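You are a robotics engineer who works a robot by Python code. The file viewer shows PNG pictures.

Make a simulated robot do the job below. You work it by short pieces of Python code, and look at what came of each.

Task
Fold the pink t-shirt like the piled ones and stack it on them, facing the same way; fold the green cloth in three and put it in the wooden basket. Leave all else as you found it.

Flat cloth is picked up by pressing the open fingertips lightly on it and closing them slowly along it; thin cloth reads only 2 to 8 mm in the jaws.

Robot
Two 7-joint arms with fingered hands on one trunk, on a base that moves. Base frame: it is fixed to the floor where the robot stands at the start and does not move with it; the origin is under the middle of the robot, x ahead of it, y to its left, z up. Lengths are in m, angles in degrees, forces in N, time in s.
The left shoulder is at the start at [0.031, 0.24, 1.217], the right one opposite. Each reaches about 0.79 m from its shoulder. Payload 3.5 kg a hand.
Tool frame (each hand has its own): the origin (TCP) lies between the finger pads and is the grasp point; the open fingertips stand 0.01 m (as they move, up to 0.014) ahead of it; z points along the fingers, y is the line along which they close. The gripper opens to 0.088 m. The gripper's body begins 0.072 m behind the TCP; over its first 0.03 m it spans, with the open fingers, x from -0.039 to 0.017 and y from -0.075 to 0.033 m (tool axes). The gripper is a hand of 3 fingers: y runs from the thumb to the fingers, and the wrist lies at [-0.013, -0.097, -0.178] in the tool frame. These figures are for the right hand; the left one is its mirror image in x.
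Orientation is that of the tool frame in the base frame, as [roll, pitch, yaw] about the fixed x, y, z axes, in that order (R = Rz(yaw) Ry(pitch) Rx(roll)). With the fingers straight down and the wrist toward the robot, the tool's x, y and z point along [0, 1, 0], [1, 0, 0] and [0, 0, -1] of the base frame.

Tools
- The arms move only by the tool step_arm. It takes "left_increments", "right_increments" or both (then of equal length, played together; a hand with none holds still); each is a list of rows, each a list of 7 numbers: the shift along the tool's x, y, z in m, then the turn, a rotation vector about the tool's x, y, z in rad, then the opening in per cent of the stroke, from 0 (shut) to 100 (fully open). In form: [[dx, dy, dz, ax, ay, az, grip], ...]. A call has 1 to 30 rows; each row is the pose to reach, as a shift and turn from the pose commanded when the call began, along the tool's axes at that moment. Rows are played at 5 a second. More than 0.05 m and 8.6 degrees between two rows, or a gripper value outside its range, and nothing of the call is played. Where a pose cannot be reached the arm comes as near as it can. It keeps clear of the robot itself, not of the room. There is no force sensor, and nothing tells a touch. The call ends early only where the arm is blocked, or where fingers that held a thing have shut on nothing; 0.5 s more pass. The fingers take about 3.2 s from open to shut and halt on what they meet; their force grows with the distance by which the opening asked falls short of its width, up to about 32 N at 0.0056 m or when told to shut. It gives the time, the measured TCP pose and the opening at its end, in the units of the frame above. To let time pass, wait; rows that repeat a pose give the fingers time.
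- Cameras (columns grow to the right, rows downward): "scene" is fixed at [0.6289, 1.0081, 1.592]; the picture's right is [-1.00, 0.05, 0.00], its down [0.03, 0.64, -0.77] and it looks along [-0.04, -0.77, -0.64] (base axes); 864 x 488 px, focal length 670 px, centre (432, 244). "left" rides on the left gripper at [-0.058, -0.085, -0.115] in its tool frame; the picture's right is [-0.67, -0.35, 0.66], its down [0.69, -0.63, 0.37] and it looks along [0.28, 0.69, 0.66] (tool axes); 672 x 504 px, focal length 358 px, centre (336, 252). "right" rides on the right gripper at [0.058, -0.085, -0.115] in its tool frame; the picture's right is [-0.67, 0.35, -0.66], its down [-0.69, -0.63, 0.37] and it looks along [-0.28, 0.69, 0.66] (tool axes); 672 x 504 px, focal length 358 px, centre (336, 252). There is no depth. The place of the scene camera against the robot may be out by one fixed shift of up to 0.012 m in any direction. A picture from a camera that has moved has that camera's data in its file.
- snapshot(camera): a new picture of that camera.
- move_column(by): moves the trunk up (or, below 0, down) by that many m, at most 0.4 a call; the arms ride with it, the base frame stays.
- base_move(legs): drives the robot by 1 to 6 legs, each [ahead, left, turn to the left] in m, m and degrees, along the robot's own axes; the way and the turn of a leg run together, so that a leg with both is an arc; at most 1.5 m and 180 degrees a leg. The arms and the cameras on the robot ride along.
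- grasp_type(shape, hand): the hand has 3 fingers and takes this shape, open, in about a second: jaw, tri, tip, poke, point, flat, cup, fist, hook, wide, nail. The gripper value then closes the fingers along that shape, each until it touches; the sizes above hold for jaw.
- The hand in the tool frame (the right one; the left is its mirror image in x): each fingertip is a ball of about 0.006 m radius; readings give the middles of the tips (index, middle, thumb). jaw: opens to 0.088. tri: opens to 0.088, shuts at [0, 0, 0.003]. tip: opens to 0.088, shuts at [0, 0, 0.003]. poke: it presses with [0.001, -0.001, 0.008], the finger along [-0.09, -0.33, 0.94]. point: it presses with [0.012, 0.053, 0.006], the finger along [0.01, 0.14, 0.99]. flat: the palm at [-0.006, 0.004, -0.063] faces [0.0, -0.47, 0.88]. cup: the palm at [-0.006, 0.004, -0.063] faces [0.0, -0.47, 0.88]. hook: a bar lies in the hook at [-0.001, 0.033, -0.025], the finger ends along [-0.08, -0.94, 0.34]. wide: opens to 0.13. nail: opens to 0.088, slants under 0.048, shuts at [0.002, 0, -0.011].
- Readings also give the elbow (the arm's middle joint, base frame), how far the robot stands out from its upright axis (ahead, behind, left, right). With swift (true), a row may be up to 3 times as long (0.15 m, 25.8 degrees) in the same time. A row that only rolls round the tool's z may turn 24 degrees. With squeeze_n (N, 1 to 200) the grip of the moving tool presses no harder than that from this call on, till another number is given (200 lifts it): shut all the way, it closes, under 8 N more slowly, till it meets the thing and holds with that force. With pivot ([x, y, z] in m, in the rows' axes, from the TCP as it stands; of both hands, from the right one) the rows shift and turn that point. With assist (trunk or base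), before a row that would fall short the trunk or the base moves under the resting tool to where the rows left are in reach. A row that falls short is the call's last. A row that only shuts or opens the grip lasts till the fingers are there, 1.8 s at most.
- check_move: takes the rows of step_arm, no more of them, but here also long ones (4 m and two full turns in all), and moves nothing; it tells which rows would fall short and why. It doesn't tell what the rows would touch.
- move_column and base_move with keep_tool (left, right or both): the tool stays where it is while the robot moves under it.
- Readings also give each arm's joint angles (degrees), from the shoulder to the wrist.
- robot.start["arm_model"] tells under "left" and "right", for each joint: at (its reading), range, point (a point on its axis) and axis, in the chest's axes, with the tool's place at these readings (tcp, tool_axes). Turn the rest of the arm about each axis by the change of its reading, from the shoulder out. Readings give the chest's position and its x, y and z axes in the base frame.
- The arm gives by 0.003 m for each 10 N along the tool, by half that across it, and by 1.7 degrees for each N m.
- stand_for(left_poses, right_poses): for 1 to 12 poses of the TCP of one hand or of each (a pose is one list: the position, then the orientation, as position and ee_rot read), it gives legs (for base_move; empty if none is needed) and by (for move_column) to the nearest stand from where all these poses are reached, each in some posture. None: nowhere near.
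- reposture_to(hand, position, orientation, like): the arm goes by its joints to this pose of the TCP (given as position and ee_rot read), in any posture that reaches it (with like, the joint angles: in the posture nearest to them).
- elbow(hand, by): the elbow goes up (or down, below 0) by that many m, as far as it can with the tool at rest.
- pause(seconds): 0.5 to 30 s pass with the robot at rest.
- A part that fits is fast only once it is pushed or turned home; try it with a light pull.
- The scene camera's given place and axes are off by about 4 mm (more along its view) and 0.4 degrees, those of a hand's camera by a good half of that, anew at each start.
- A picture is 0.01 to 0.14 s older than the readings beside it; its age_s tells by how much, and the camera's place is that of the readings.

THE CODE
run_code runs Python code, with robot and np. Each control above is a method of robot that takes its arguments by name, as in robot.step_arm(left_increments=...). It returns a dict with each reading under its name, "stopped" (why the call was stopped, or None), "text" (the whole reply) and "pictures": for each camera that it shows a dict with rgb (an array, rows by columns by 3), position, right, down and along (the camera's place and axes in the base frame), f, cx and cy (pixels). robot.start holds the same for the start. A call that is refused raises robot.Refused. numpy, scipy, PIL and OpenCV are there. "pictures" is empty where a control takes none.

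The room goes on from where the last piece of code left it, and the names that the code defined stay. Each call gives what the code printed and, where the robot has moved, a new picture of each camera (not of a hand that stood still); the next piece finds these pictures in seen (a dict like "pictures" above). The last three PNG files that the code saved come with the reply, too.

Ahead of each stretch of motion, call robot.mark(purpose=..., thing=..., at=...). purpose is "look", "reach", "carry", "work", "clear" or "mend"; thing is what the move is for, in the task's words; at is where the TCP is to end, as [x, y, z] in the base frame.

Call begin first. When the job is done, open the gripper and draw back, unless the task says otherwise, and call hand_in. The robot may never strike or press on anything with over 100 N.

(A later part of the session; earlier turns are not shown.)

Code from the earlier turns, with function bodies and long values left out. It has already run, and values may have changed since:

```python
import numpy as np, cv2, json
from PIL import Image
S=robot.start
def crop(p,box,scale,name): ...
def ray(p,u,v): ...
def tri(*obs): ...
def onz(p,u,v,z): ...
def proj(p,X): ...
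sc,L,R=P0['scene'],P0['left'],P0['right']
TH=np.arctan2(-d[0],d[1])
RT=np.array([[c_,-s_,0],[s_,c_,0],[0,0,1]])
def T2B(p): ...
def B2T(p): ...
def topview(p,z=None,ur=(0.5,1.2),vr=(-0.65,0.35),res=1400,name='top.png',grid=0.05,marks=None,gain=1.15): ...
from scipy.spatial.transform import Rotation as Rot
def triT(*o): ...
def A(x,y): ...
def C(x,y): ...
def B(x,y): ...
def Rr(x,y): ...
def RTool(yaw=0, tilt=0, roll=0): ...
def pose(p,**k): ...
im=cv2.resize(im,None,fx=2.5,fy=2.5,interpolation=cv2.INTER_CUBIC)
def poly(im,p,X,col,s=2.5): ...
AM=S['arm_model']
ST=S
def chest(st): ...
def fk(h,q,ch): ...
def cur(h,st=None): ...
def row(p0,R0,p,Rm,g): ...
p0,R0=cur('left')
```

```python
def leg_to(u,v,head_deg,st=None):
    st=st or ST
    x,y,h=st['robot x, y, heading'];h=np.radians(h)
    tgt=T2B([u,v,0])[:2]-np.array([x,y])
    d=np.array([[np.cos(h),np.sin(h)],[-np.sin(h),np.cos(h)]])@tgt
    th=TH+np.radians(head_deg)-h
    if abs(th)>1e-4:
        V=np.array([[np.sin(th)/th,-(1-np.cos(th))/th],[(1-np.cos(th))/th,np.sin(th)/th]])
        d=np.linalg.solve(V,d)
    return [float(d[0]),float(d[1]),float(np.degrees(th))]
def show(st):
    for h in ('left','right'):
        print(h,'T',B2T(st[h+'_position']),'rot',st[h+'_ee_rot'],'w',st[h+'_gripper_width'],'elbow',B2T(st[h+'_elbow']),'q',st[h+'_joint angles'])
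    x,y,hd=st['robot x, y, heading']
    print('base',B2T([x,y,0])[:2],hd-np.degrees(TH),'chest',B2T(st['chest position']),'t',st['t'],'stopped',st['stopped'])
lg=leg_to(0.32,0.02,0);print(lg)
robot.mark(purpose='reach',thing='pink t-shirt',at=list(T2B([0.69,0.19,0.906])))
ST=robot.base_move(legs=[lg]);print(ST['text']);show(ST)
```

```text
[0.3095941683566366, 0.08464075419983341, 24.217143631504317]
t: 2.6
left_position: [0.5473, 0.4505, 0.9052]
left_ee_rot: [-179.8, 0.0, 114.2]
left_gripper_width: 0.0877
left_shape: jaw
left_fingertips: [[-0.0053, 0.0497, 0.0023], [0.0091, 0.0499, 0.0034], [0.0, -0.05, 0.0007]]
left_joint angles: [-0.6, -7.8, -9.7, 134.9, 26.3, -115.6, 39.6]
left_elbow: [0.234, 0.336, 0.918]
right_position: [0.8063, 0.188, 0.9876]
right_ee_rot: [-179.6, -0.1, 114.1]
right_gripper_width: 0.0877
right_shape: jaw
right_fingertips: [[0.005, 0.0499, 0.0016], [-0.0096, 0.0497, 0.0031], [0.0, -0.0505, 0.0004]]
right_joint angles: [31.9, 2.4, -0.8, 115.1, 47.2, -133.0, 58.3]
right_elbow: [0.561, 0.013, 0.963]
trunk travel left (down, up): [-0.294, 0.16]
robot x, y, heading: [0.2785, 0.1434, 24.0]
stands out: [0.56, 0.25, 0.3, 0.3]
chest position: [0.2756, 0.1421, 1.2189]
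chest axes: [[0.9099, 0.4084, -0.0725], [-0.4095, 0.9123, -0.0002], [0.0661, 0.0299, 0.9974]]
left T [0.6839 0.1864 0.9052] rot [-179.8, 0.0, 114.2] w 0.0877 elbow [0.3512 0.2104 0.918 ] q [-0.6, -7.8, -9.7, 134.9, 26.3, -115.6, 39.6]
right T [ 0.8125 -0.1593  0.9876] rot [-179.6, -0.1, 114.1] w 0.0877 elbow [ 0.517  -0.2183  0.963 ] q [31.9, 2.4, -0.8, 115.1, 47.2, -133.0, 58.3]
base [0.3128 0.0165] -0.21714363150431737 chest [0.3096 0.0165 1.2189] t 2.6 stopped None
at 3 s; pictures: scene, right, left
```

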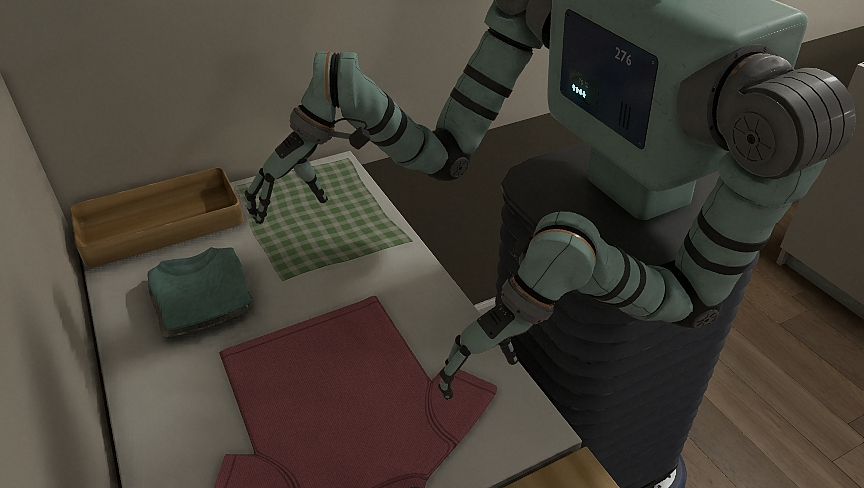

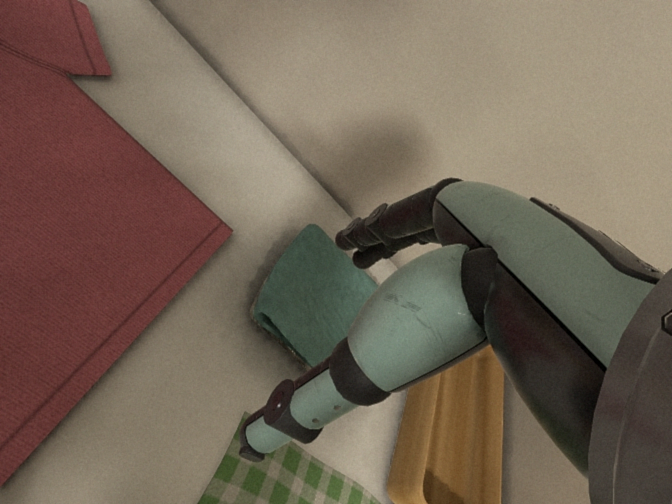

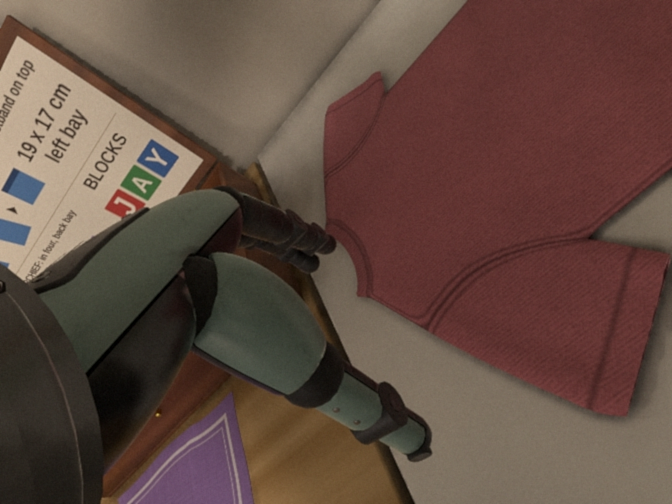

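```python
P1=dict(seen);L1,R1,s1=P1['left'],P1['right'],P1['scene']
print('cuff low near',triT((s1,446,363.5),(L1,671,253)))
print('cuff top near',triT((s1,497,388.5),(L1,627,416)))
print('armpit near',triT((sc,431.5,380),(L1,591,237)))
print('far cuff low',triT((L1,381,72),(R1,112,76),(s1,226,454.5)))
print('far cuff low hands',triT((L1,381,72),(R1,112,76)))
print('far armpit',triT((L1,385,93),(R1,72,76),(s1,254,454)))
print('far hem',triT((R1,233,231),(s1,220,352)),triT((R1,233,231),(L,235,143)))
topview(L1,ur=(0.55,1.15),vr=(-0.2,0.35),res=1800,name='a.png')
topview(R1,ur=(0.6,1.15),vr=(-0.6,0.2),res=1500,name='b.png');
```

```text
cuff low near (array([0.6611, 0.0693, 0.7962]), array([0.0018, 0.0018]))
cuff top near (array([0.6154, 0.1396, 0.7883]), array([0.0044, 0.0044]))
armpit near (array([0.6937, 0.0837, 0.7913]), array([0.0021, 0.0021]))
far cuff low (array([1.0013, 0.0663, 0.7859]), array([0.0004, 0.0025, 0.0024]))
far cuff low hands (array([1.0055, 0.0662, 0.7838]), array([0.0001, 0.0001]))
far armpit (array([0.9683, 0.0809, 0.7837]), array([0.0015, 0.0042, 0.0038]))
far hem (array([ 0.9634, -0.1203,  0.7869]), array([0.0014, 0.0014])) (array([ 0.97  , -0.1219,  0.78  ]), array([0.0004, 0.0004]))
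at 3 s; pictures: a.png, b.png
```

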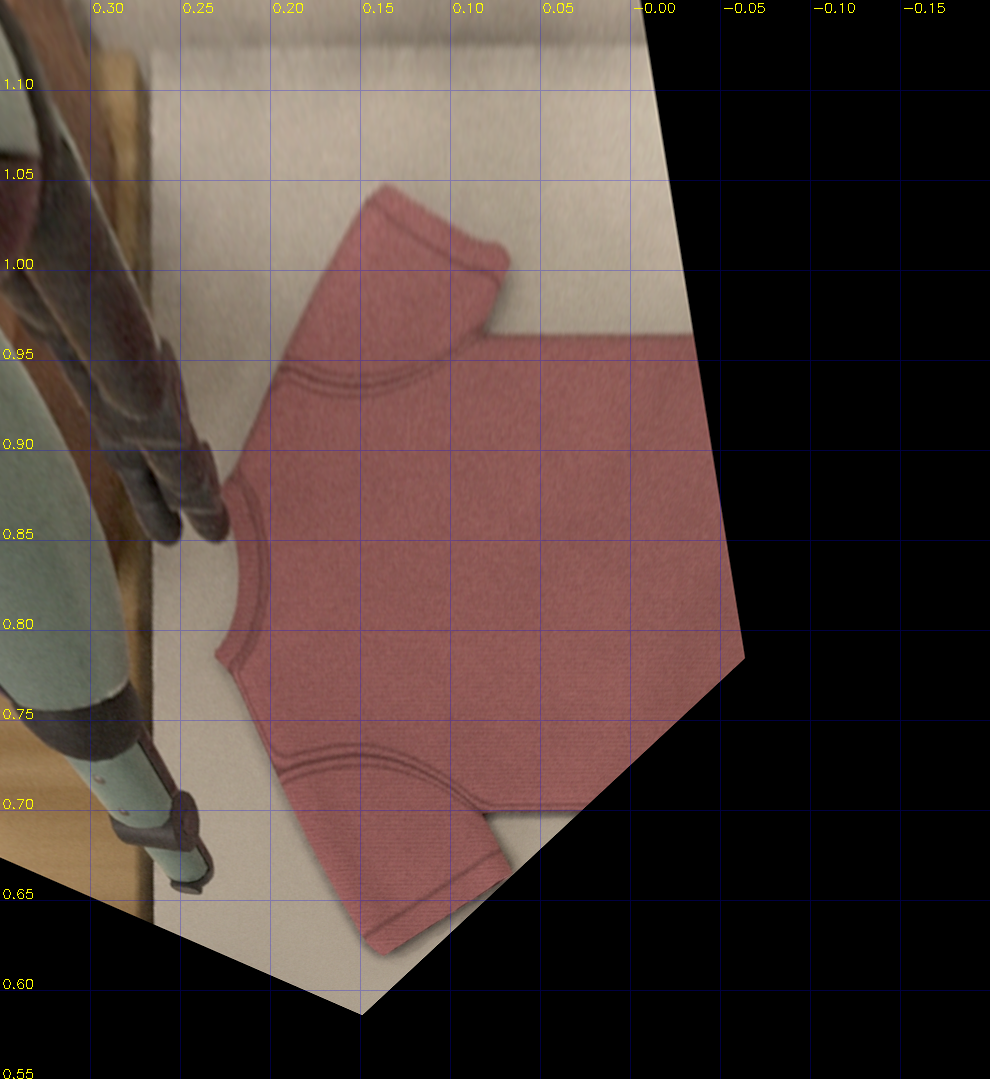

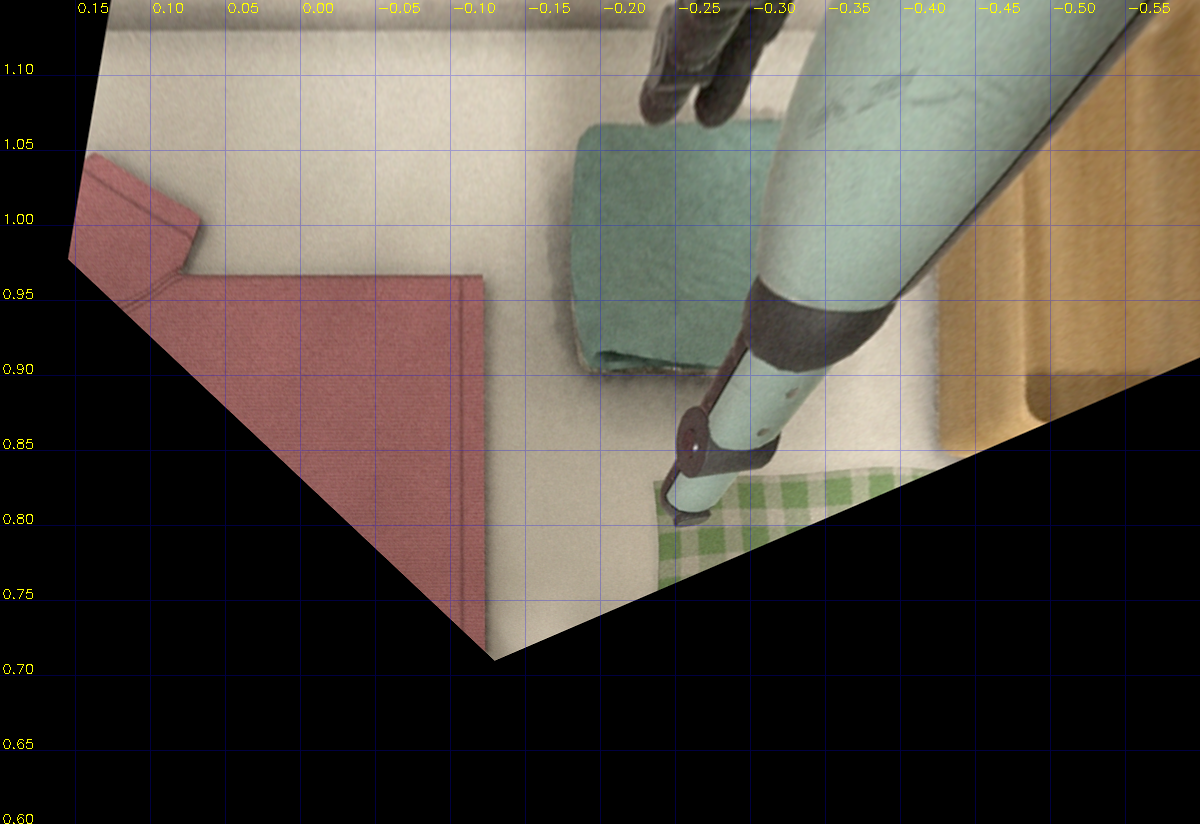

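```python
from scipy.spatial.transform import Slerp
CMD={}
def sync(g=None):
    for h in ('left','right'):
        p,Rm=cur(h)
        gg=CMD[h][2] if h in CMD else 100
        CMD[h]=(p,Rm,gg)
sync()
def W(p,g,**k): return (T2B(p),RTool(**k),g)
def ease(n): 
    t=np.arange(1,n+1)/n;return 0.5*(0.5-0.5*np.cos(np.pi*t))+0.5*t
def seg(a,b,n,e=True,bow=None):
    ts=ease(n) if e else np.arange(1,n+1)/n
    sl=Slerp([0,1],Rot.from_matrix([a[1],b[1]]))
    out=[]
    for t in ts:
        t=min(t,1.0)
        p=a[0]+(b[0]-a[0])*t
        if bow is not None: p=p+T2B(bow)*np.sin(np.pi*t)
        out.append((p,sl(t).as_matrix(),a[2]+(b[2]-a[2])*t))
    return out
def rows_of(h,path):
    p0,R0,_=CMD[h]
    return [[float(x) for x in row(p0,R0,p,Rm,float(np.clip(g,0,100)))] for p,Rm,g in path]
def check(left=None,right=None):
    kw={}
    for h,pa in (('left',left),('right',right)):
        if pa:
            if len(pa)>30: pa=[pa[i] for i in np.linspace(0,len(pa)-1,30).round().astype(int)]
            kw[h+'_increments']=rows_of(h,pa)
    t=robot.check_move(**kw)['text'];print('\n'.join(l for l in t.split('\n') if 'fingertips at' not in l));return t
def play(left=None,right=None,**extra):
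    global ST
    n=max(len(left or []),len(right or []))
    for i in range(0,n,30):
        kw={}
        for h,pa in (('left',left),('right',right)):
            if pa: kw[h+'_increments']=rows_of(h,pa[i:i+30])
        ST=robot.step_arm(**kw,**extra)
        for h,pa in (('left',left),('right',right)):
            if pa: CMD[h]=pa[i:i+30][-1]
        if ST['stopped']:
            print('STOPPED',ST['text']);sync();return ST
    for h,pa in (('left',left),('right',right)):
        if pa: print(h,'err mm',((B2T(ST[h+'_position'])-B2T(CMD[h][0]))*1000).round(1),'tips',ST[h+'_fingertips'])
    extra_txt=[l for l in ST['text'].split('\n') if ':' not in l or 'short' in l]
    if extra_txt: print(extra_txt)
    return ST
gl=W([0.642,0.127,0.825],30);gr=W([0.718,-0.104,0.825],30)
pl=seg(CMD['left'],gl,11);pr=seg(CMD['right'],gr,11)
check(pl,pr)
```

```text
every row is in reach
at 3 s; pictures: scene
```

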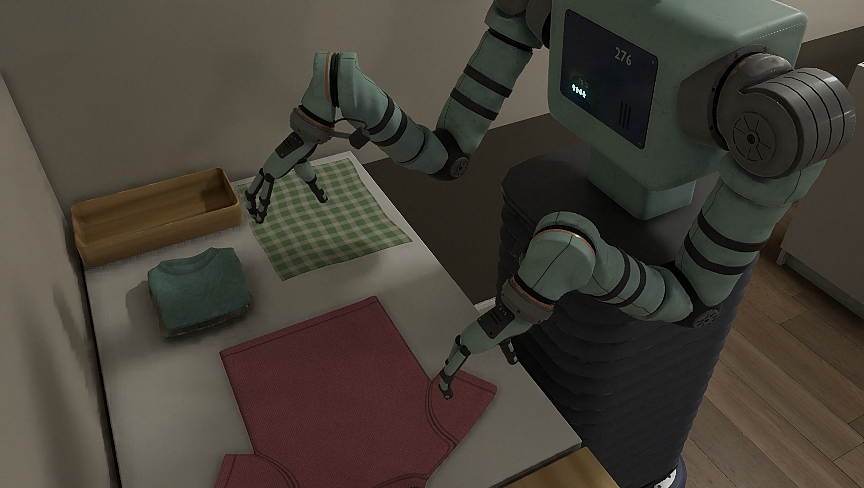

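```python
robot.mark(purpose='reach',thing='pink t-shirt',at=list(gl[0]))
play(pl,pr);show(ST)
```

```text
left err mm [-1.6 -0.1  2.2] tips [[-0.0053, 0.018, 0.0033], [0.0085, 0.0186, 0.0032], [-0.0002, -0.0203, 0.0013]]
right err mm [-1.3 -0.3  0. ] tips [[0.0048, 0.0185, 0.0028], [-0.0094, 0.0186, 0.0031], [0.0001, -0.0201, 0.0028]]
left T [0.6404 0.1269 0.8272] rot [-179.9, 0.0, 114.1] w 0.0266 elbow [0.325  0.3056 0.92  ] q [-4.3, 12.5, -35.2, 127.4, 15.1, -100.1, 65.4]
right T [ 0.7167 -0.1043  0.825 ] rot [179.8, 0.2, 114.0] w 0.0281 elbow [ 0.4031 -0.291   0.928 ] q [9.7, 16.2, -31.8, 116.0, 24.1, -98.6, 68.4]
base [0.3128 0.0164] -0.21714363150431737 chest [0.3071 0.0163 1.219 ] t 5.8 stopped None
at 6 s; pictures: scene, right, left
```

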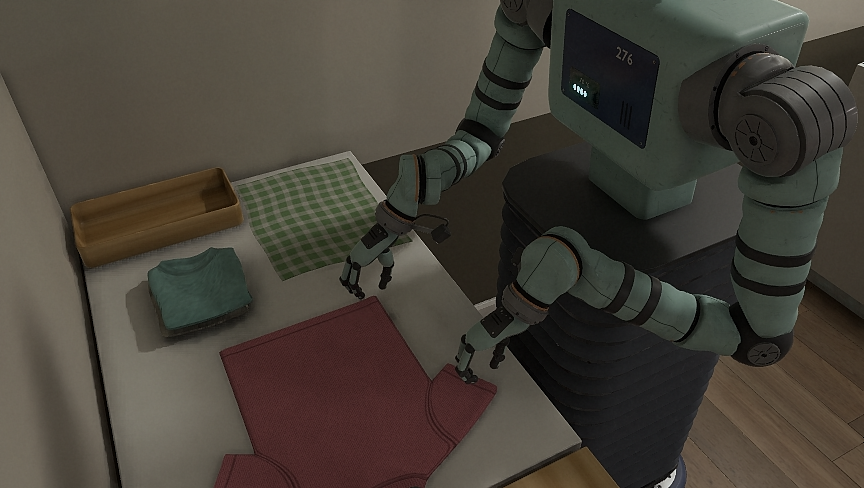

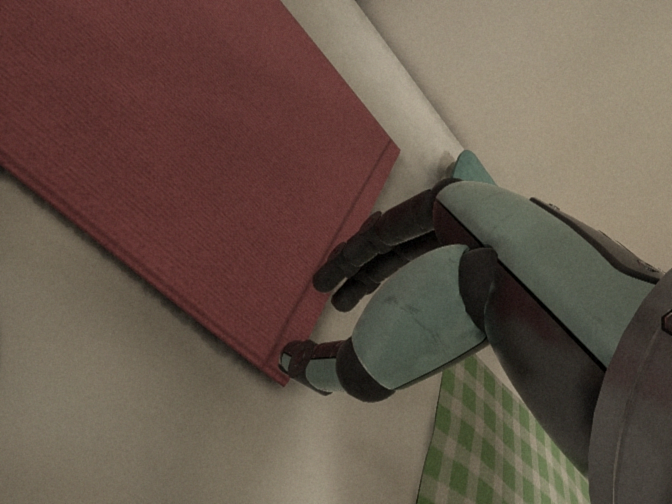

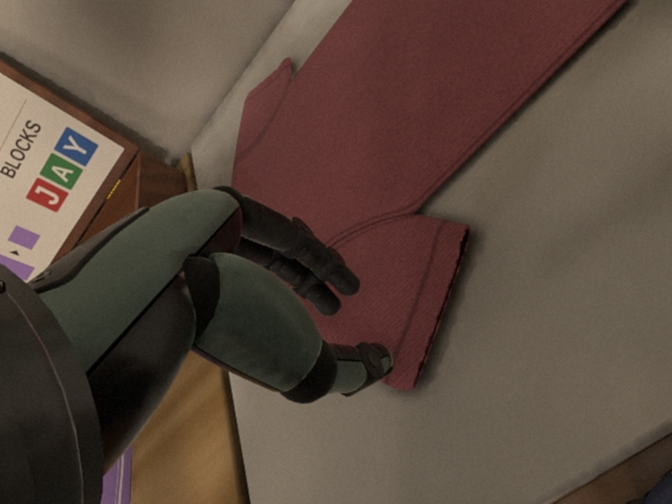

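```python
P2=dict(seen);L2,R2=P2['left'],P2['right']
crop(L2,(340,180,520,420),4.5,'a.png',);crop(R2,(200,280,380,420),5,'b.png')
print('armpit',triT((L1,591,237),(L2,416,212)))
print('cuff top',triT((L1,627,416),(L2,413,389)))
print('cuff low',triT((L1,671,253),(L2,469,226)))
print('hem near',triT((R2,283,387),(L,313,153),(sc,375,295.5)),triT((R2,283,387),(L,313,153)))
print('hem far',triT((R2,400,150),(R1,233,231)))
for z in (0.78,0.785,0.79):
    print(z,B2T(onz(R2,283,387,z)),B2T(onz(L2,413,389,z)),B2T(onz(L2,416,212,z)))
```

```text
armpit (array([0.699 , 0.0802, 0.7815]), array([0.0002, 0.0002]))
cuff top (array([0.6195, 0.1372, 0.7815]), array([0.0001, 0.0001]))
cuff low (array([0.6652, 0.0651, 0.7843]), array([0.0006, 0.0006]))
hem near (array([ 0.6967, -0.1218,  0.7888]), array([0.0028, 0.0019, 0.0017])) (array([ 0.7017, -0.1239,  0.7837]), array([0.0006, 0.0006]))
hem far (array([ 0.9683, -0.1219,  0.7821]), array([0.0005, 0.0005]))
0.78 [ 0.7032 -0.1251  0.78  ] [0.6202 0.1377 0.78  ] [0.7002 0.0804 0.78  ]
0.785 [ 0.7009 -0.1226  0.785 ] [0.6182 0.1356 0.785 ] [0.6958 0.0801 0.785 ]
0.79 [ 0.6987 -0.12    0.79  ] [0.6162 0.1335 0.79  ] [0.6913 0.0797 0.79  ]
at 6 s; pictures: a.png, b.png
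```

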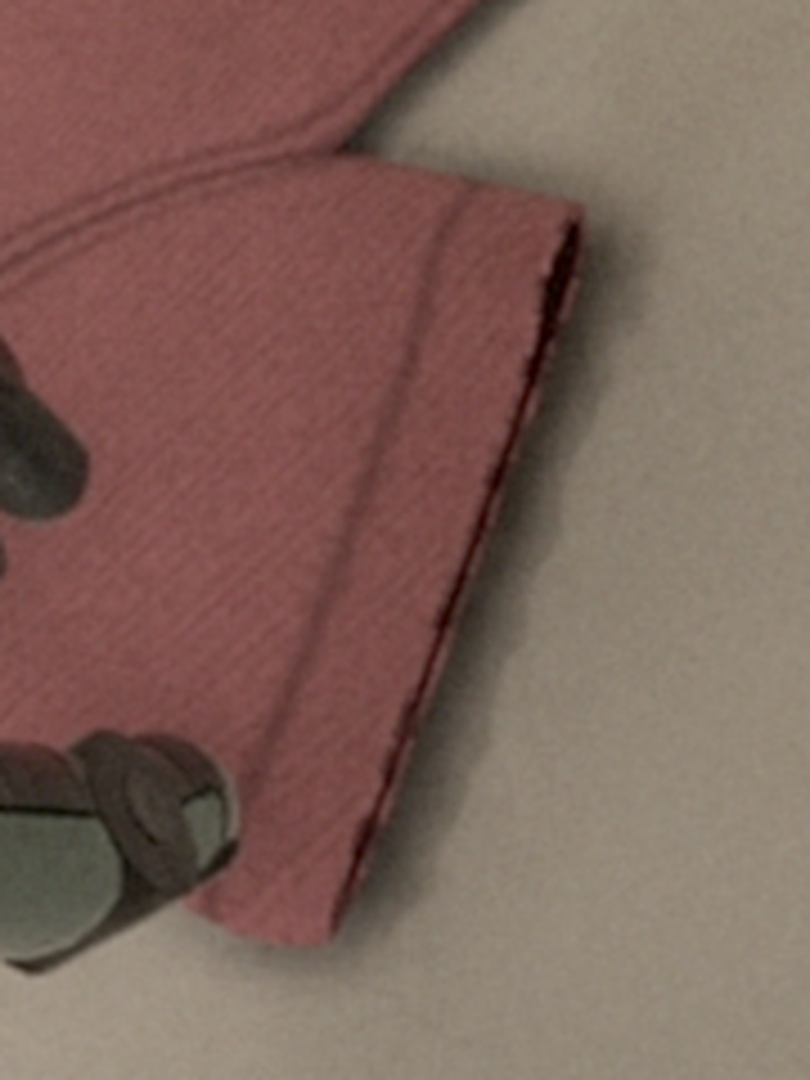

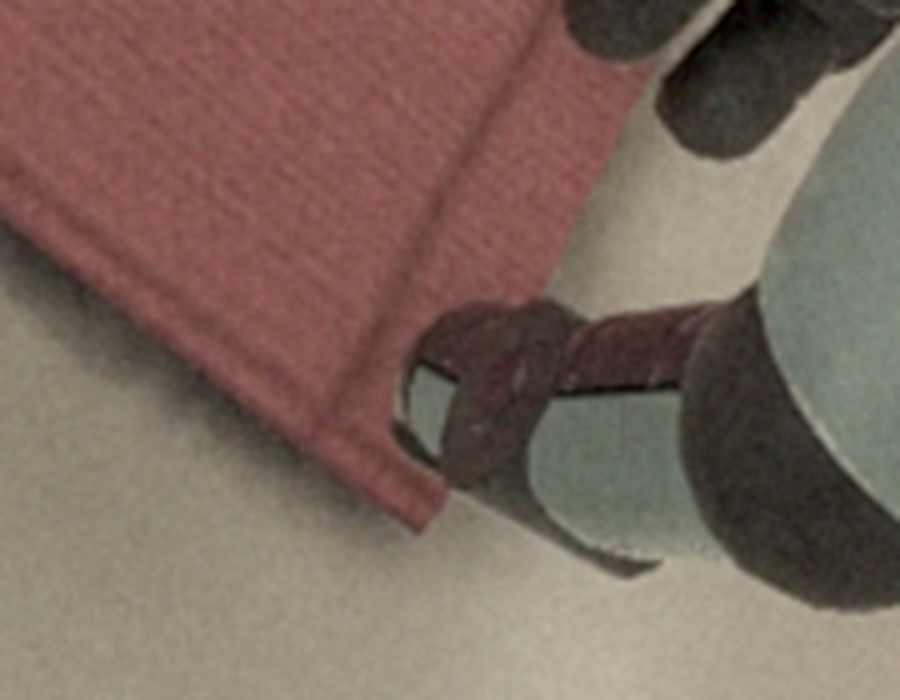

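```python
gl=W([0.643,0.126,0.788],30);gr=W([0.715,-0.104,0.789],30)
robot.mark(purpose='reach',thing='pink t-shirt',at=list(gl[0]))
play(seg(CMD['left'],gl,6),seg(CMD['right'],gr,6));show(ST)
```

```text
left err mm [-2.1 -0.1  3.1] tips [[-0.0053, 0.018, 0.0033], [0.0085, 0.0186, 0.0032], [-0.0002, -0.0203, 0.0013]]
right err mm [-0.9 -0.6  1.5] tips [[0.0048, 0.0185, 0.0028], [-0.0094, 0.0186, 0.0031], [0.0001, -0.0201, 0.0028]]
left T [0.6409 0.1259 0.7911] rot [-180.0, 0.1, 114.1] w 0.0266 elbow [0.324  0.3181 0.922 ] q [-4.4, 15.0, -37.2, 121.2, 10.8, -91.1, 66.4]
right T [ 0.7141 -0.1046  0.7905] rot [179.7, 0.2, 114.0] w 0.0281 elbow [ 0.3967 -0.2979  0.928 ] q [8.6, 17.7, -34.4, 110.9, 19.3, -90.1, 68.4]
base [0.3128 0.0164] -0.21714363150431737 chest [0.3063 0.0161 1.2191] t 7.5 stopped None
at 7 s; pictures: scene, right, left
```

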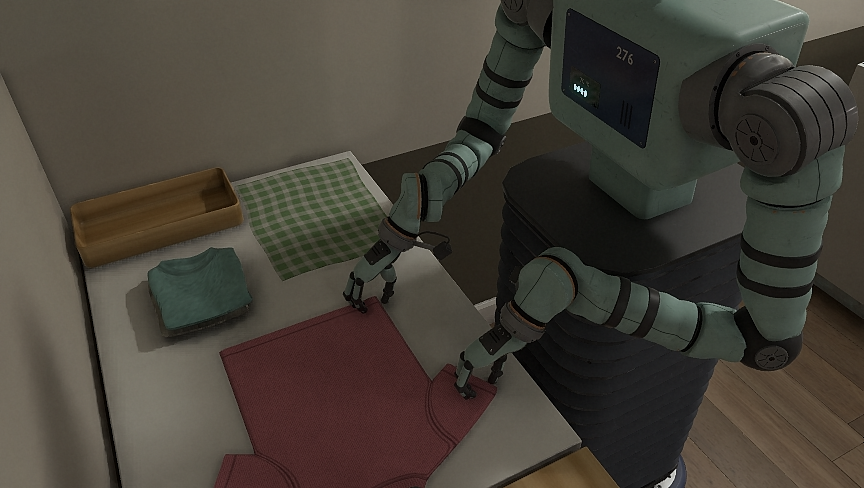

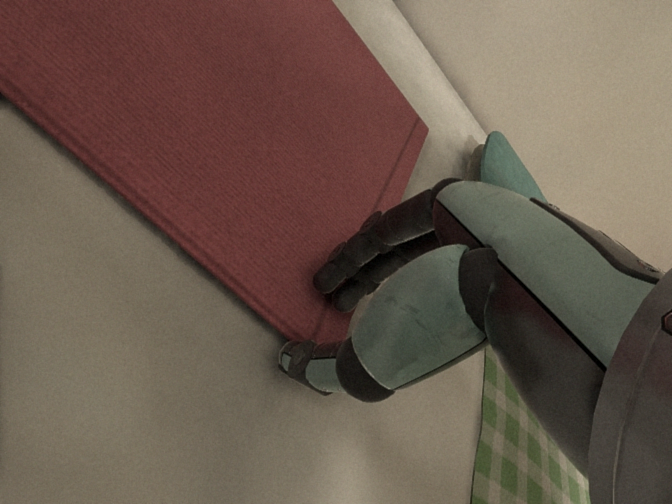

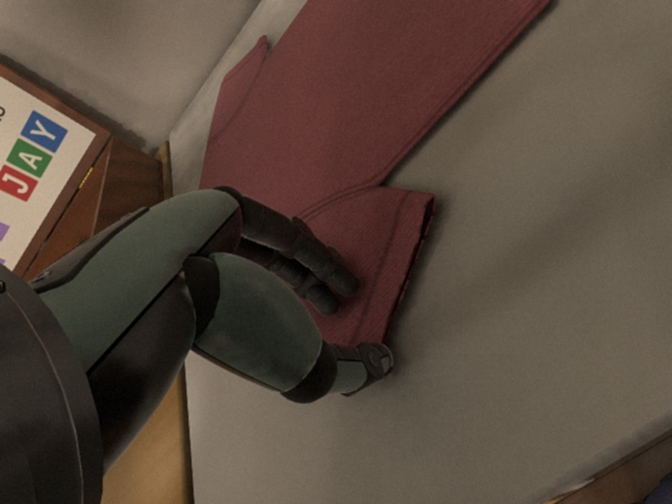

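```python
gl=W([0.644,0.126,0.783],30);gr=W([0.716,-0.104,0.785],30)
play(seg(CMD['left'],gl,2),seg(CMD['right'],gr,2));show(ST)
```

```text
left err mm [-2.6 -0.7  7.4] tips [[-0.0053, 0.018, 0.0033], [0.009, 0.018, 0.0026], [-0.0002, -0.0203, 0.0013]]
right err mm [-1.4 -0.6  5.4] tips [[0.0054, 0.0181, 0.004], [-0.0093, 0.0179, 0.0029], [0.0001, -0.0201, 0.0028]]
left T [0.6414 0.1253 0.7904] rot [179.3, 0.1, 114.2] w 0.027 elbow [0.324  0.3181 0.922 ] q [-4.3, 15.1, -37.5, 120.7, 9.9, -90.0, 66.6]
right T [ 0.7146 -0.1046  0.7904] rot [179.2, 0.1, 114.0] w 0.0263 elbow [ 0.3976 -0.2984  0.929 ] q [8.6, 17.8, -34.5, 110.6, 18.7, -89.1, 68.4]
base [0.3128 0.0164] -0.21714363150431737 chest [0.3045 0.0162 1.2192] t 8.4 stopped None
at 8 s; pictures: scene
```

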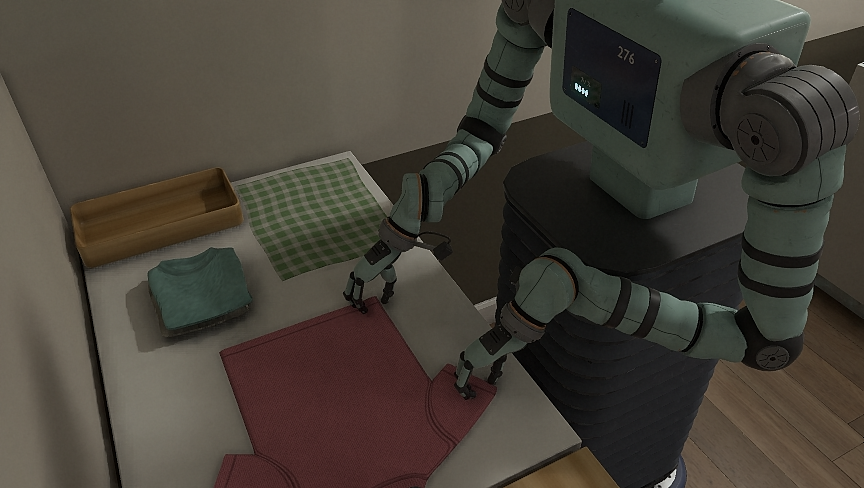

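```python
ZC=0.7904
robot.mark(purpose='work',thing='pink t-shirt',at=list(T2B([0.652,0.126,0.79])))
gl=W([0.653,0.126,0.785],0);gr=W([0.725,-0.104,0.787],0)
pl=seg(CMD['left'],gl,8,e=False)+[gl];pr=seg(CMD['right'],gr,8,e=False)+[gr]
play(pl,pr);show(ST)
def handcrops(pre=''):
    a=robot.snapshot(camera='left')['pictures']['left'];b=robot.snapshot(camera='right')['pictures']['right']
    crop(a,(240,190,480,420),4,'a.png');crop(b,(192,190,432,420),4,'b.png')
    return a,b
handcrops();
```

```text
left err mm [-2.5  0.1  5.3] tips [[-0.0057, 0.008, 0.0025], [0.0074, 0.0026, 0.0005], [-0.0004, -0.0018, -0.0002]]
right err mm [-2.   0.1  2.8] tips [[0.0048, 0.0056, 0.0023], [-0.0113, 0.0043, 0.0012], [-0.0009, -0.0026, 0.0]]
left T [0.6505 0.1261 0.7903] rot [179.7, 0.1, 114.2] w 0.0044 elbow [0.3317 0.3157 0.921 ] q [-3.0, 14.6, -36.4, 119.7, 11.3, -90.5, 66.0]
right T [ 0.723  -0.1039  0.7898] rot [179.6, 0.1, 114.1] w 0.003 elbow [ 0.4051 -0.2963  0.929 ] q [10.0, 17.4, -33.9, 109.1, 19.8, -89.2, 67.8]
base [0.3128 0.0164] -0.21714363150431737 chest [0.3053 0.0165 1.2191] t 10.7 stopped None
at 11 s; pictures: scene, right, left, a.png, b.png
```

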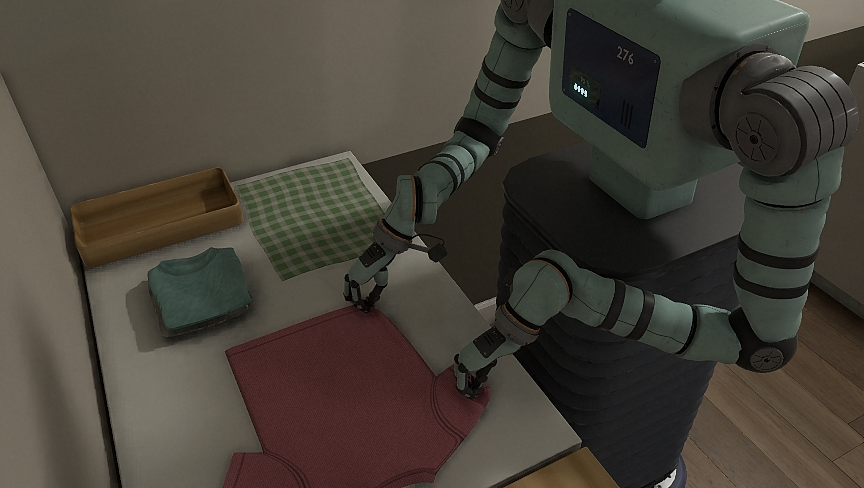

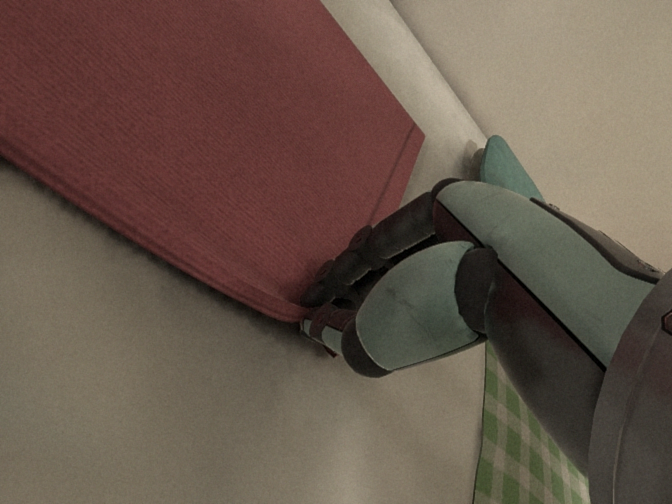

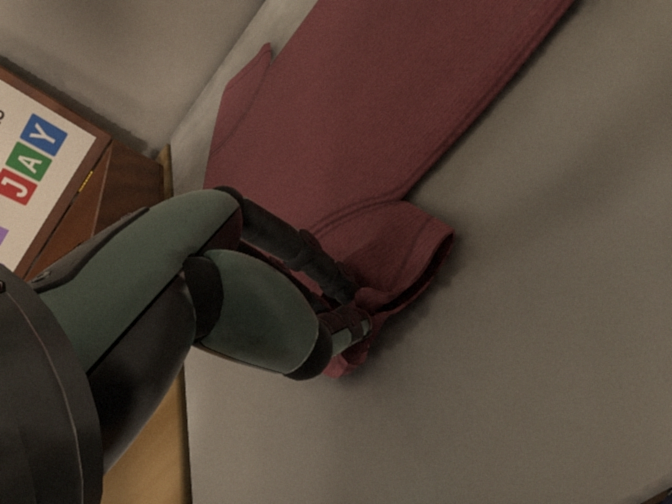

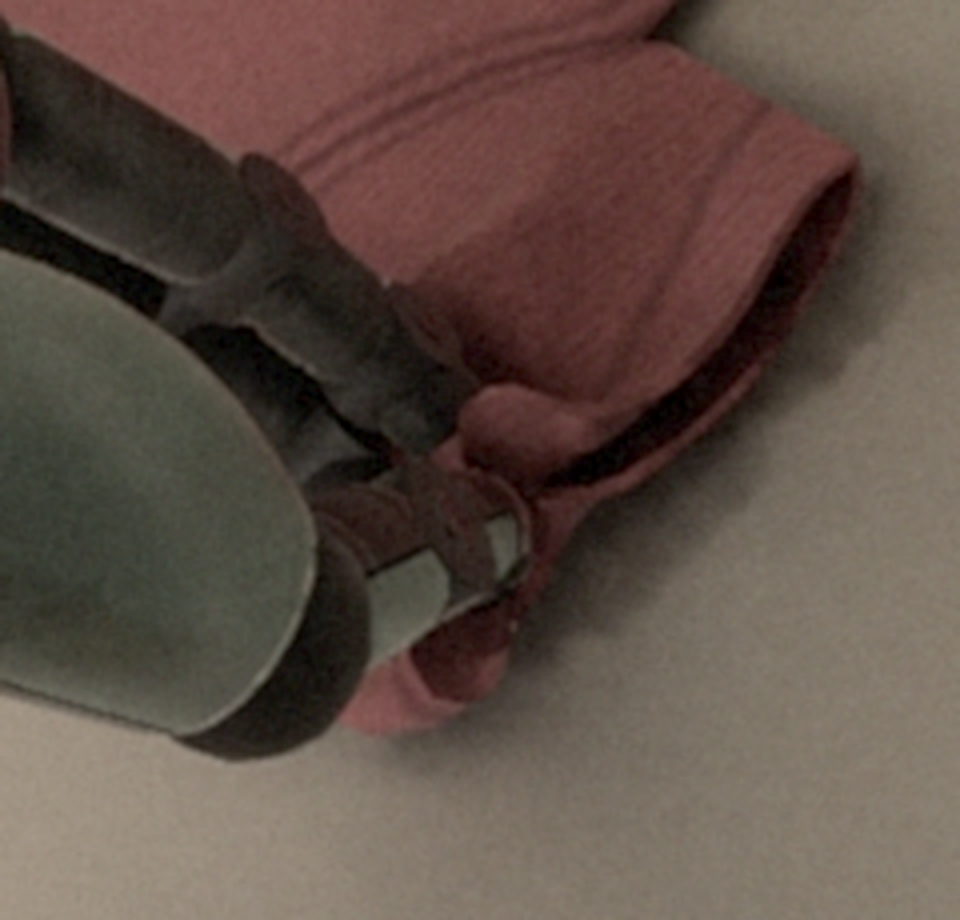

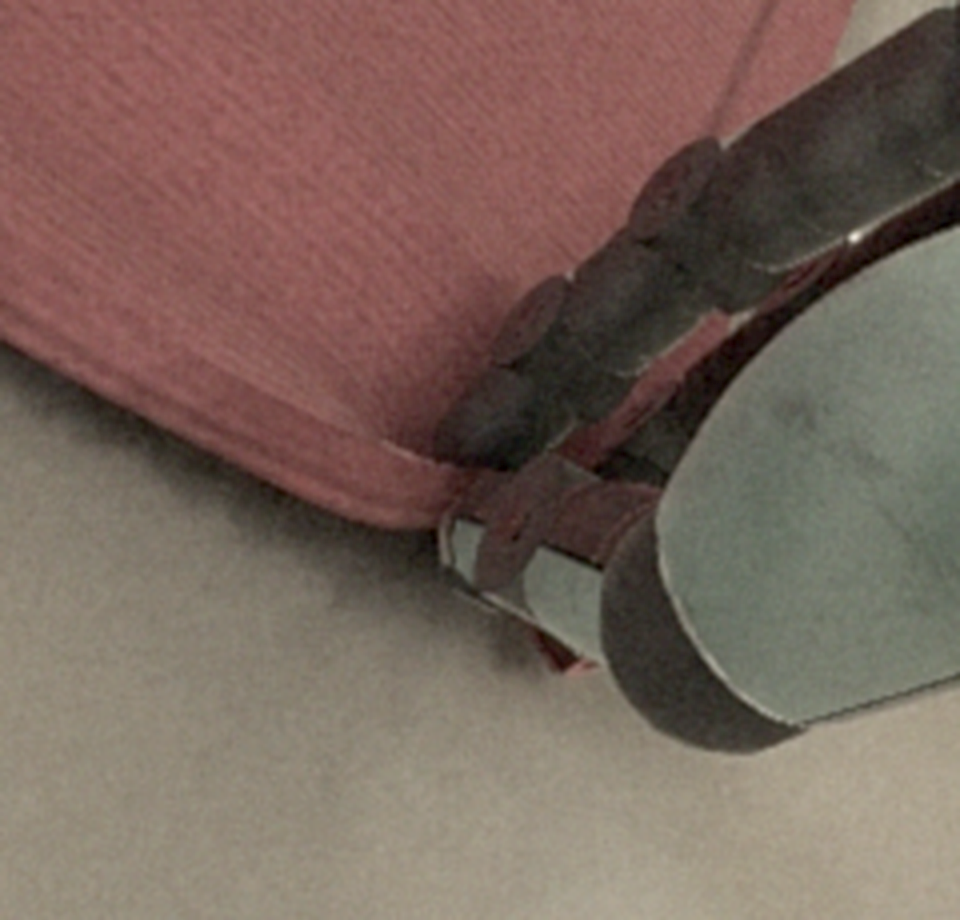

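```python
ZT=0.782
def snap(c): return robot.snapshot(camera=c)['pictures'][c]
s=snap('scene');r=snap('right')
print(B2T(onz(r,425,136,0.783)))
topview(s,z=0.787,ur=(0.55,1.1),vr=(-0.2,0.3),res=2000,name='a.png');
```

```text
[ 0.9577 -0.121   0.783 ]
at 12 s; pictures: a.png
```

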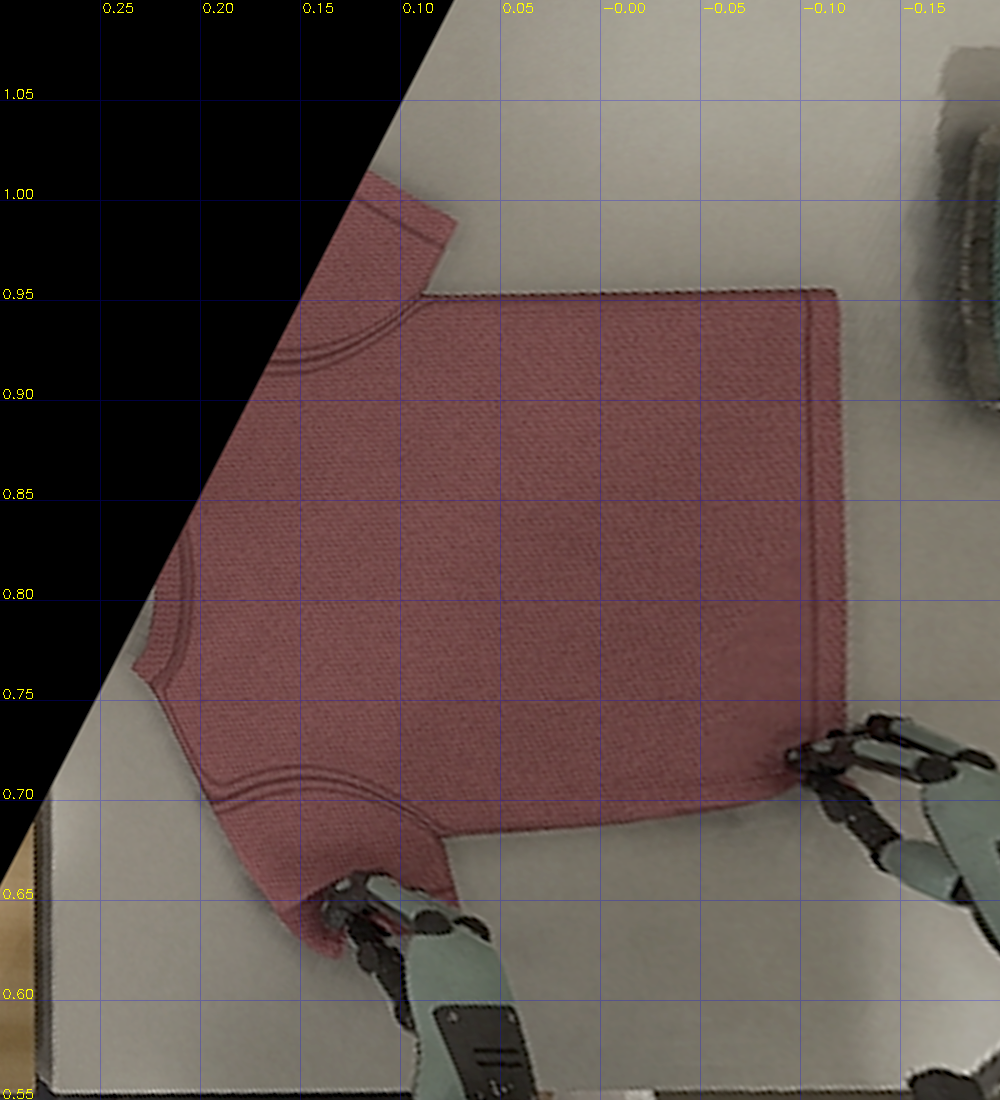

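```python
def arc(p0,p1,h,n,k0,k1,g=0,t0=0,t1=1,pw=1.0):
    p0=np.array(p0,float);p1=np.array(p1,float);out=[]
    sl=Slerp([0,1],Rot.from_matrix([RTool(**k0),RTool(**k1)]))
    for t in t0+(t1-t0)*np.arange(1,n+1)/n:
        t=min(t,1.0)
        s=0.5-0.5*np.cos(np.pi*t);s=0.8*s+0.2*t
        p=p0+(p1-p0)*s;p[2]+=h*np.sin(np.pi*t)**pw
        out.append((T2B(p),sl(t).as_matrix(),g))
    return out
pl=arc([0.653,0.126,0.788],[0.842,0.126,0.803],0.085,18,{},dict(tilt=-22))
pr=arc([0.725,-0.104,0.789],[0.778,-0.104,0.803],0.03,18,{},dict(tilt=-38))
t=check(pl,pr)
if 'every row' in t:
    robot.mark(purpose='work',thing='pink t-shirt',at=list(pl[-1][0]))
    play(pl[:10],pr[:10]);show(ST)
```

```text
every row is in reach
left err mm [-2.1 -0.2  2.6] tips [[-0.0049, 0.0072, 0.0039], [0.0088, -0.0002, 0.0015], [-0.0012, -0.0023, 0.001]]
right err mm [-1.5 -0.5  1.6] tips [[0.0051, 0.0027, 0.0016], [-0.0101, 0.005, 0.0032], [-0.0013, -0.0022, -0.0004]]
left T [0.7606 0.1258 0.883 ] rot [-167.8, 0.0, 114.2] w 0.0 elbow [0.4959 0.2956 0.954 ] q [26.9, 12.3, -24.1, 108.2, 52.7, -126.2, 78.7]
right T [ 0.7543 -0.1045  0.8283] rot [-158.9, 0.0, 114.4] w 0.0 elbow [ 0.4935 -0.268   0.954 ] q [26.5, 13.2, -24.2, 98.0, 54.8, -120.7, 74.1]
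base [0.3128 0.0164] -0.21714363150431737 chest [0.3087 0.0163 1.2189] t 15.3 stopped None
at 15 s; pictures: scene, right, left
```

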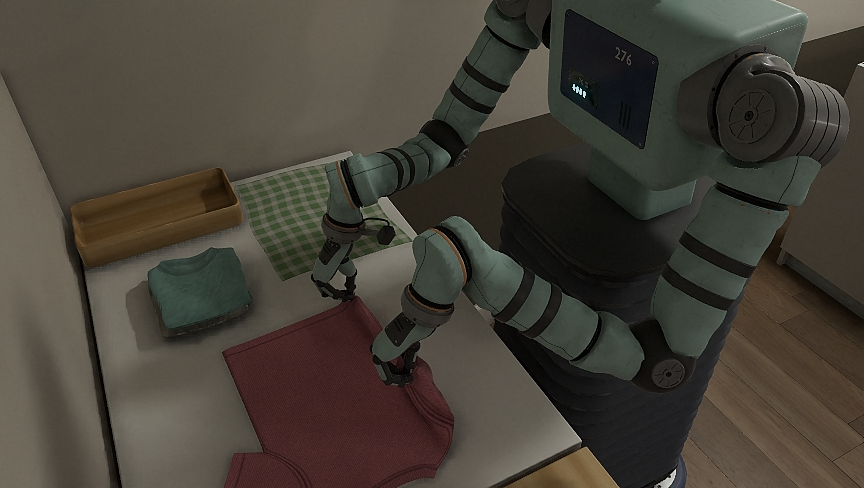

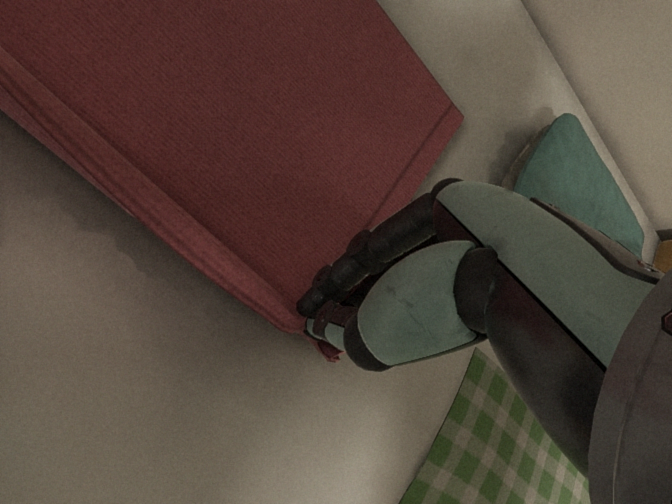

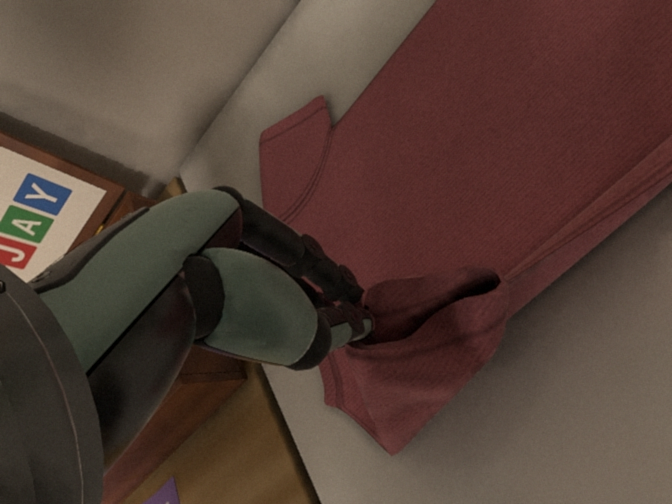

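```python
s=snap('scene');crop(s,(200,270,500,488),4,'a.png')
crop(seen['left'],(270,200,600,480),3.5,'b.png')
crop(seen['right'],(150,200,420,420),4,'c.png')
```

```text
at 16 s; pictures: a.png, b.png, c.png
```

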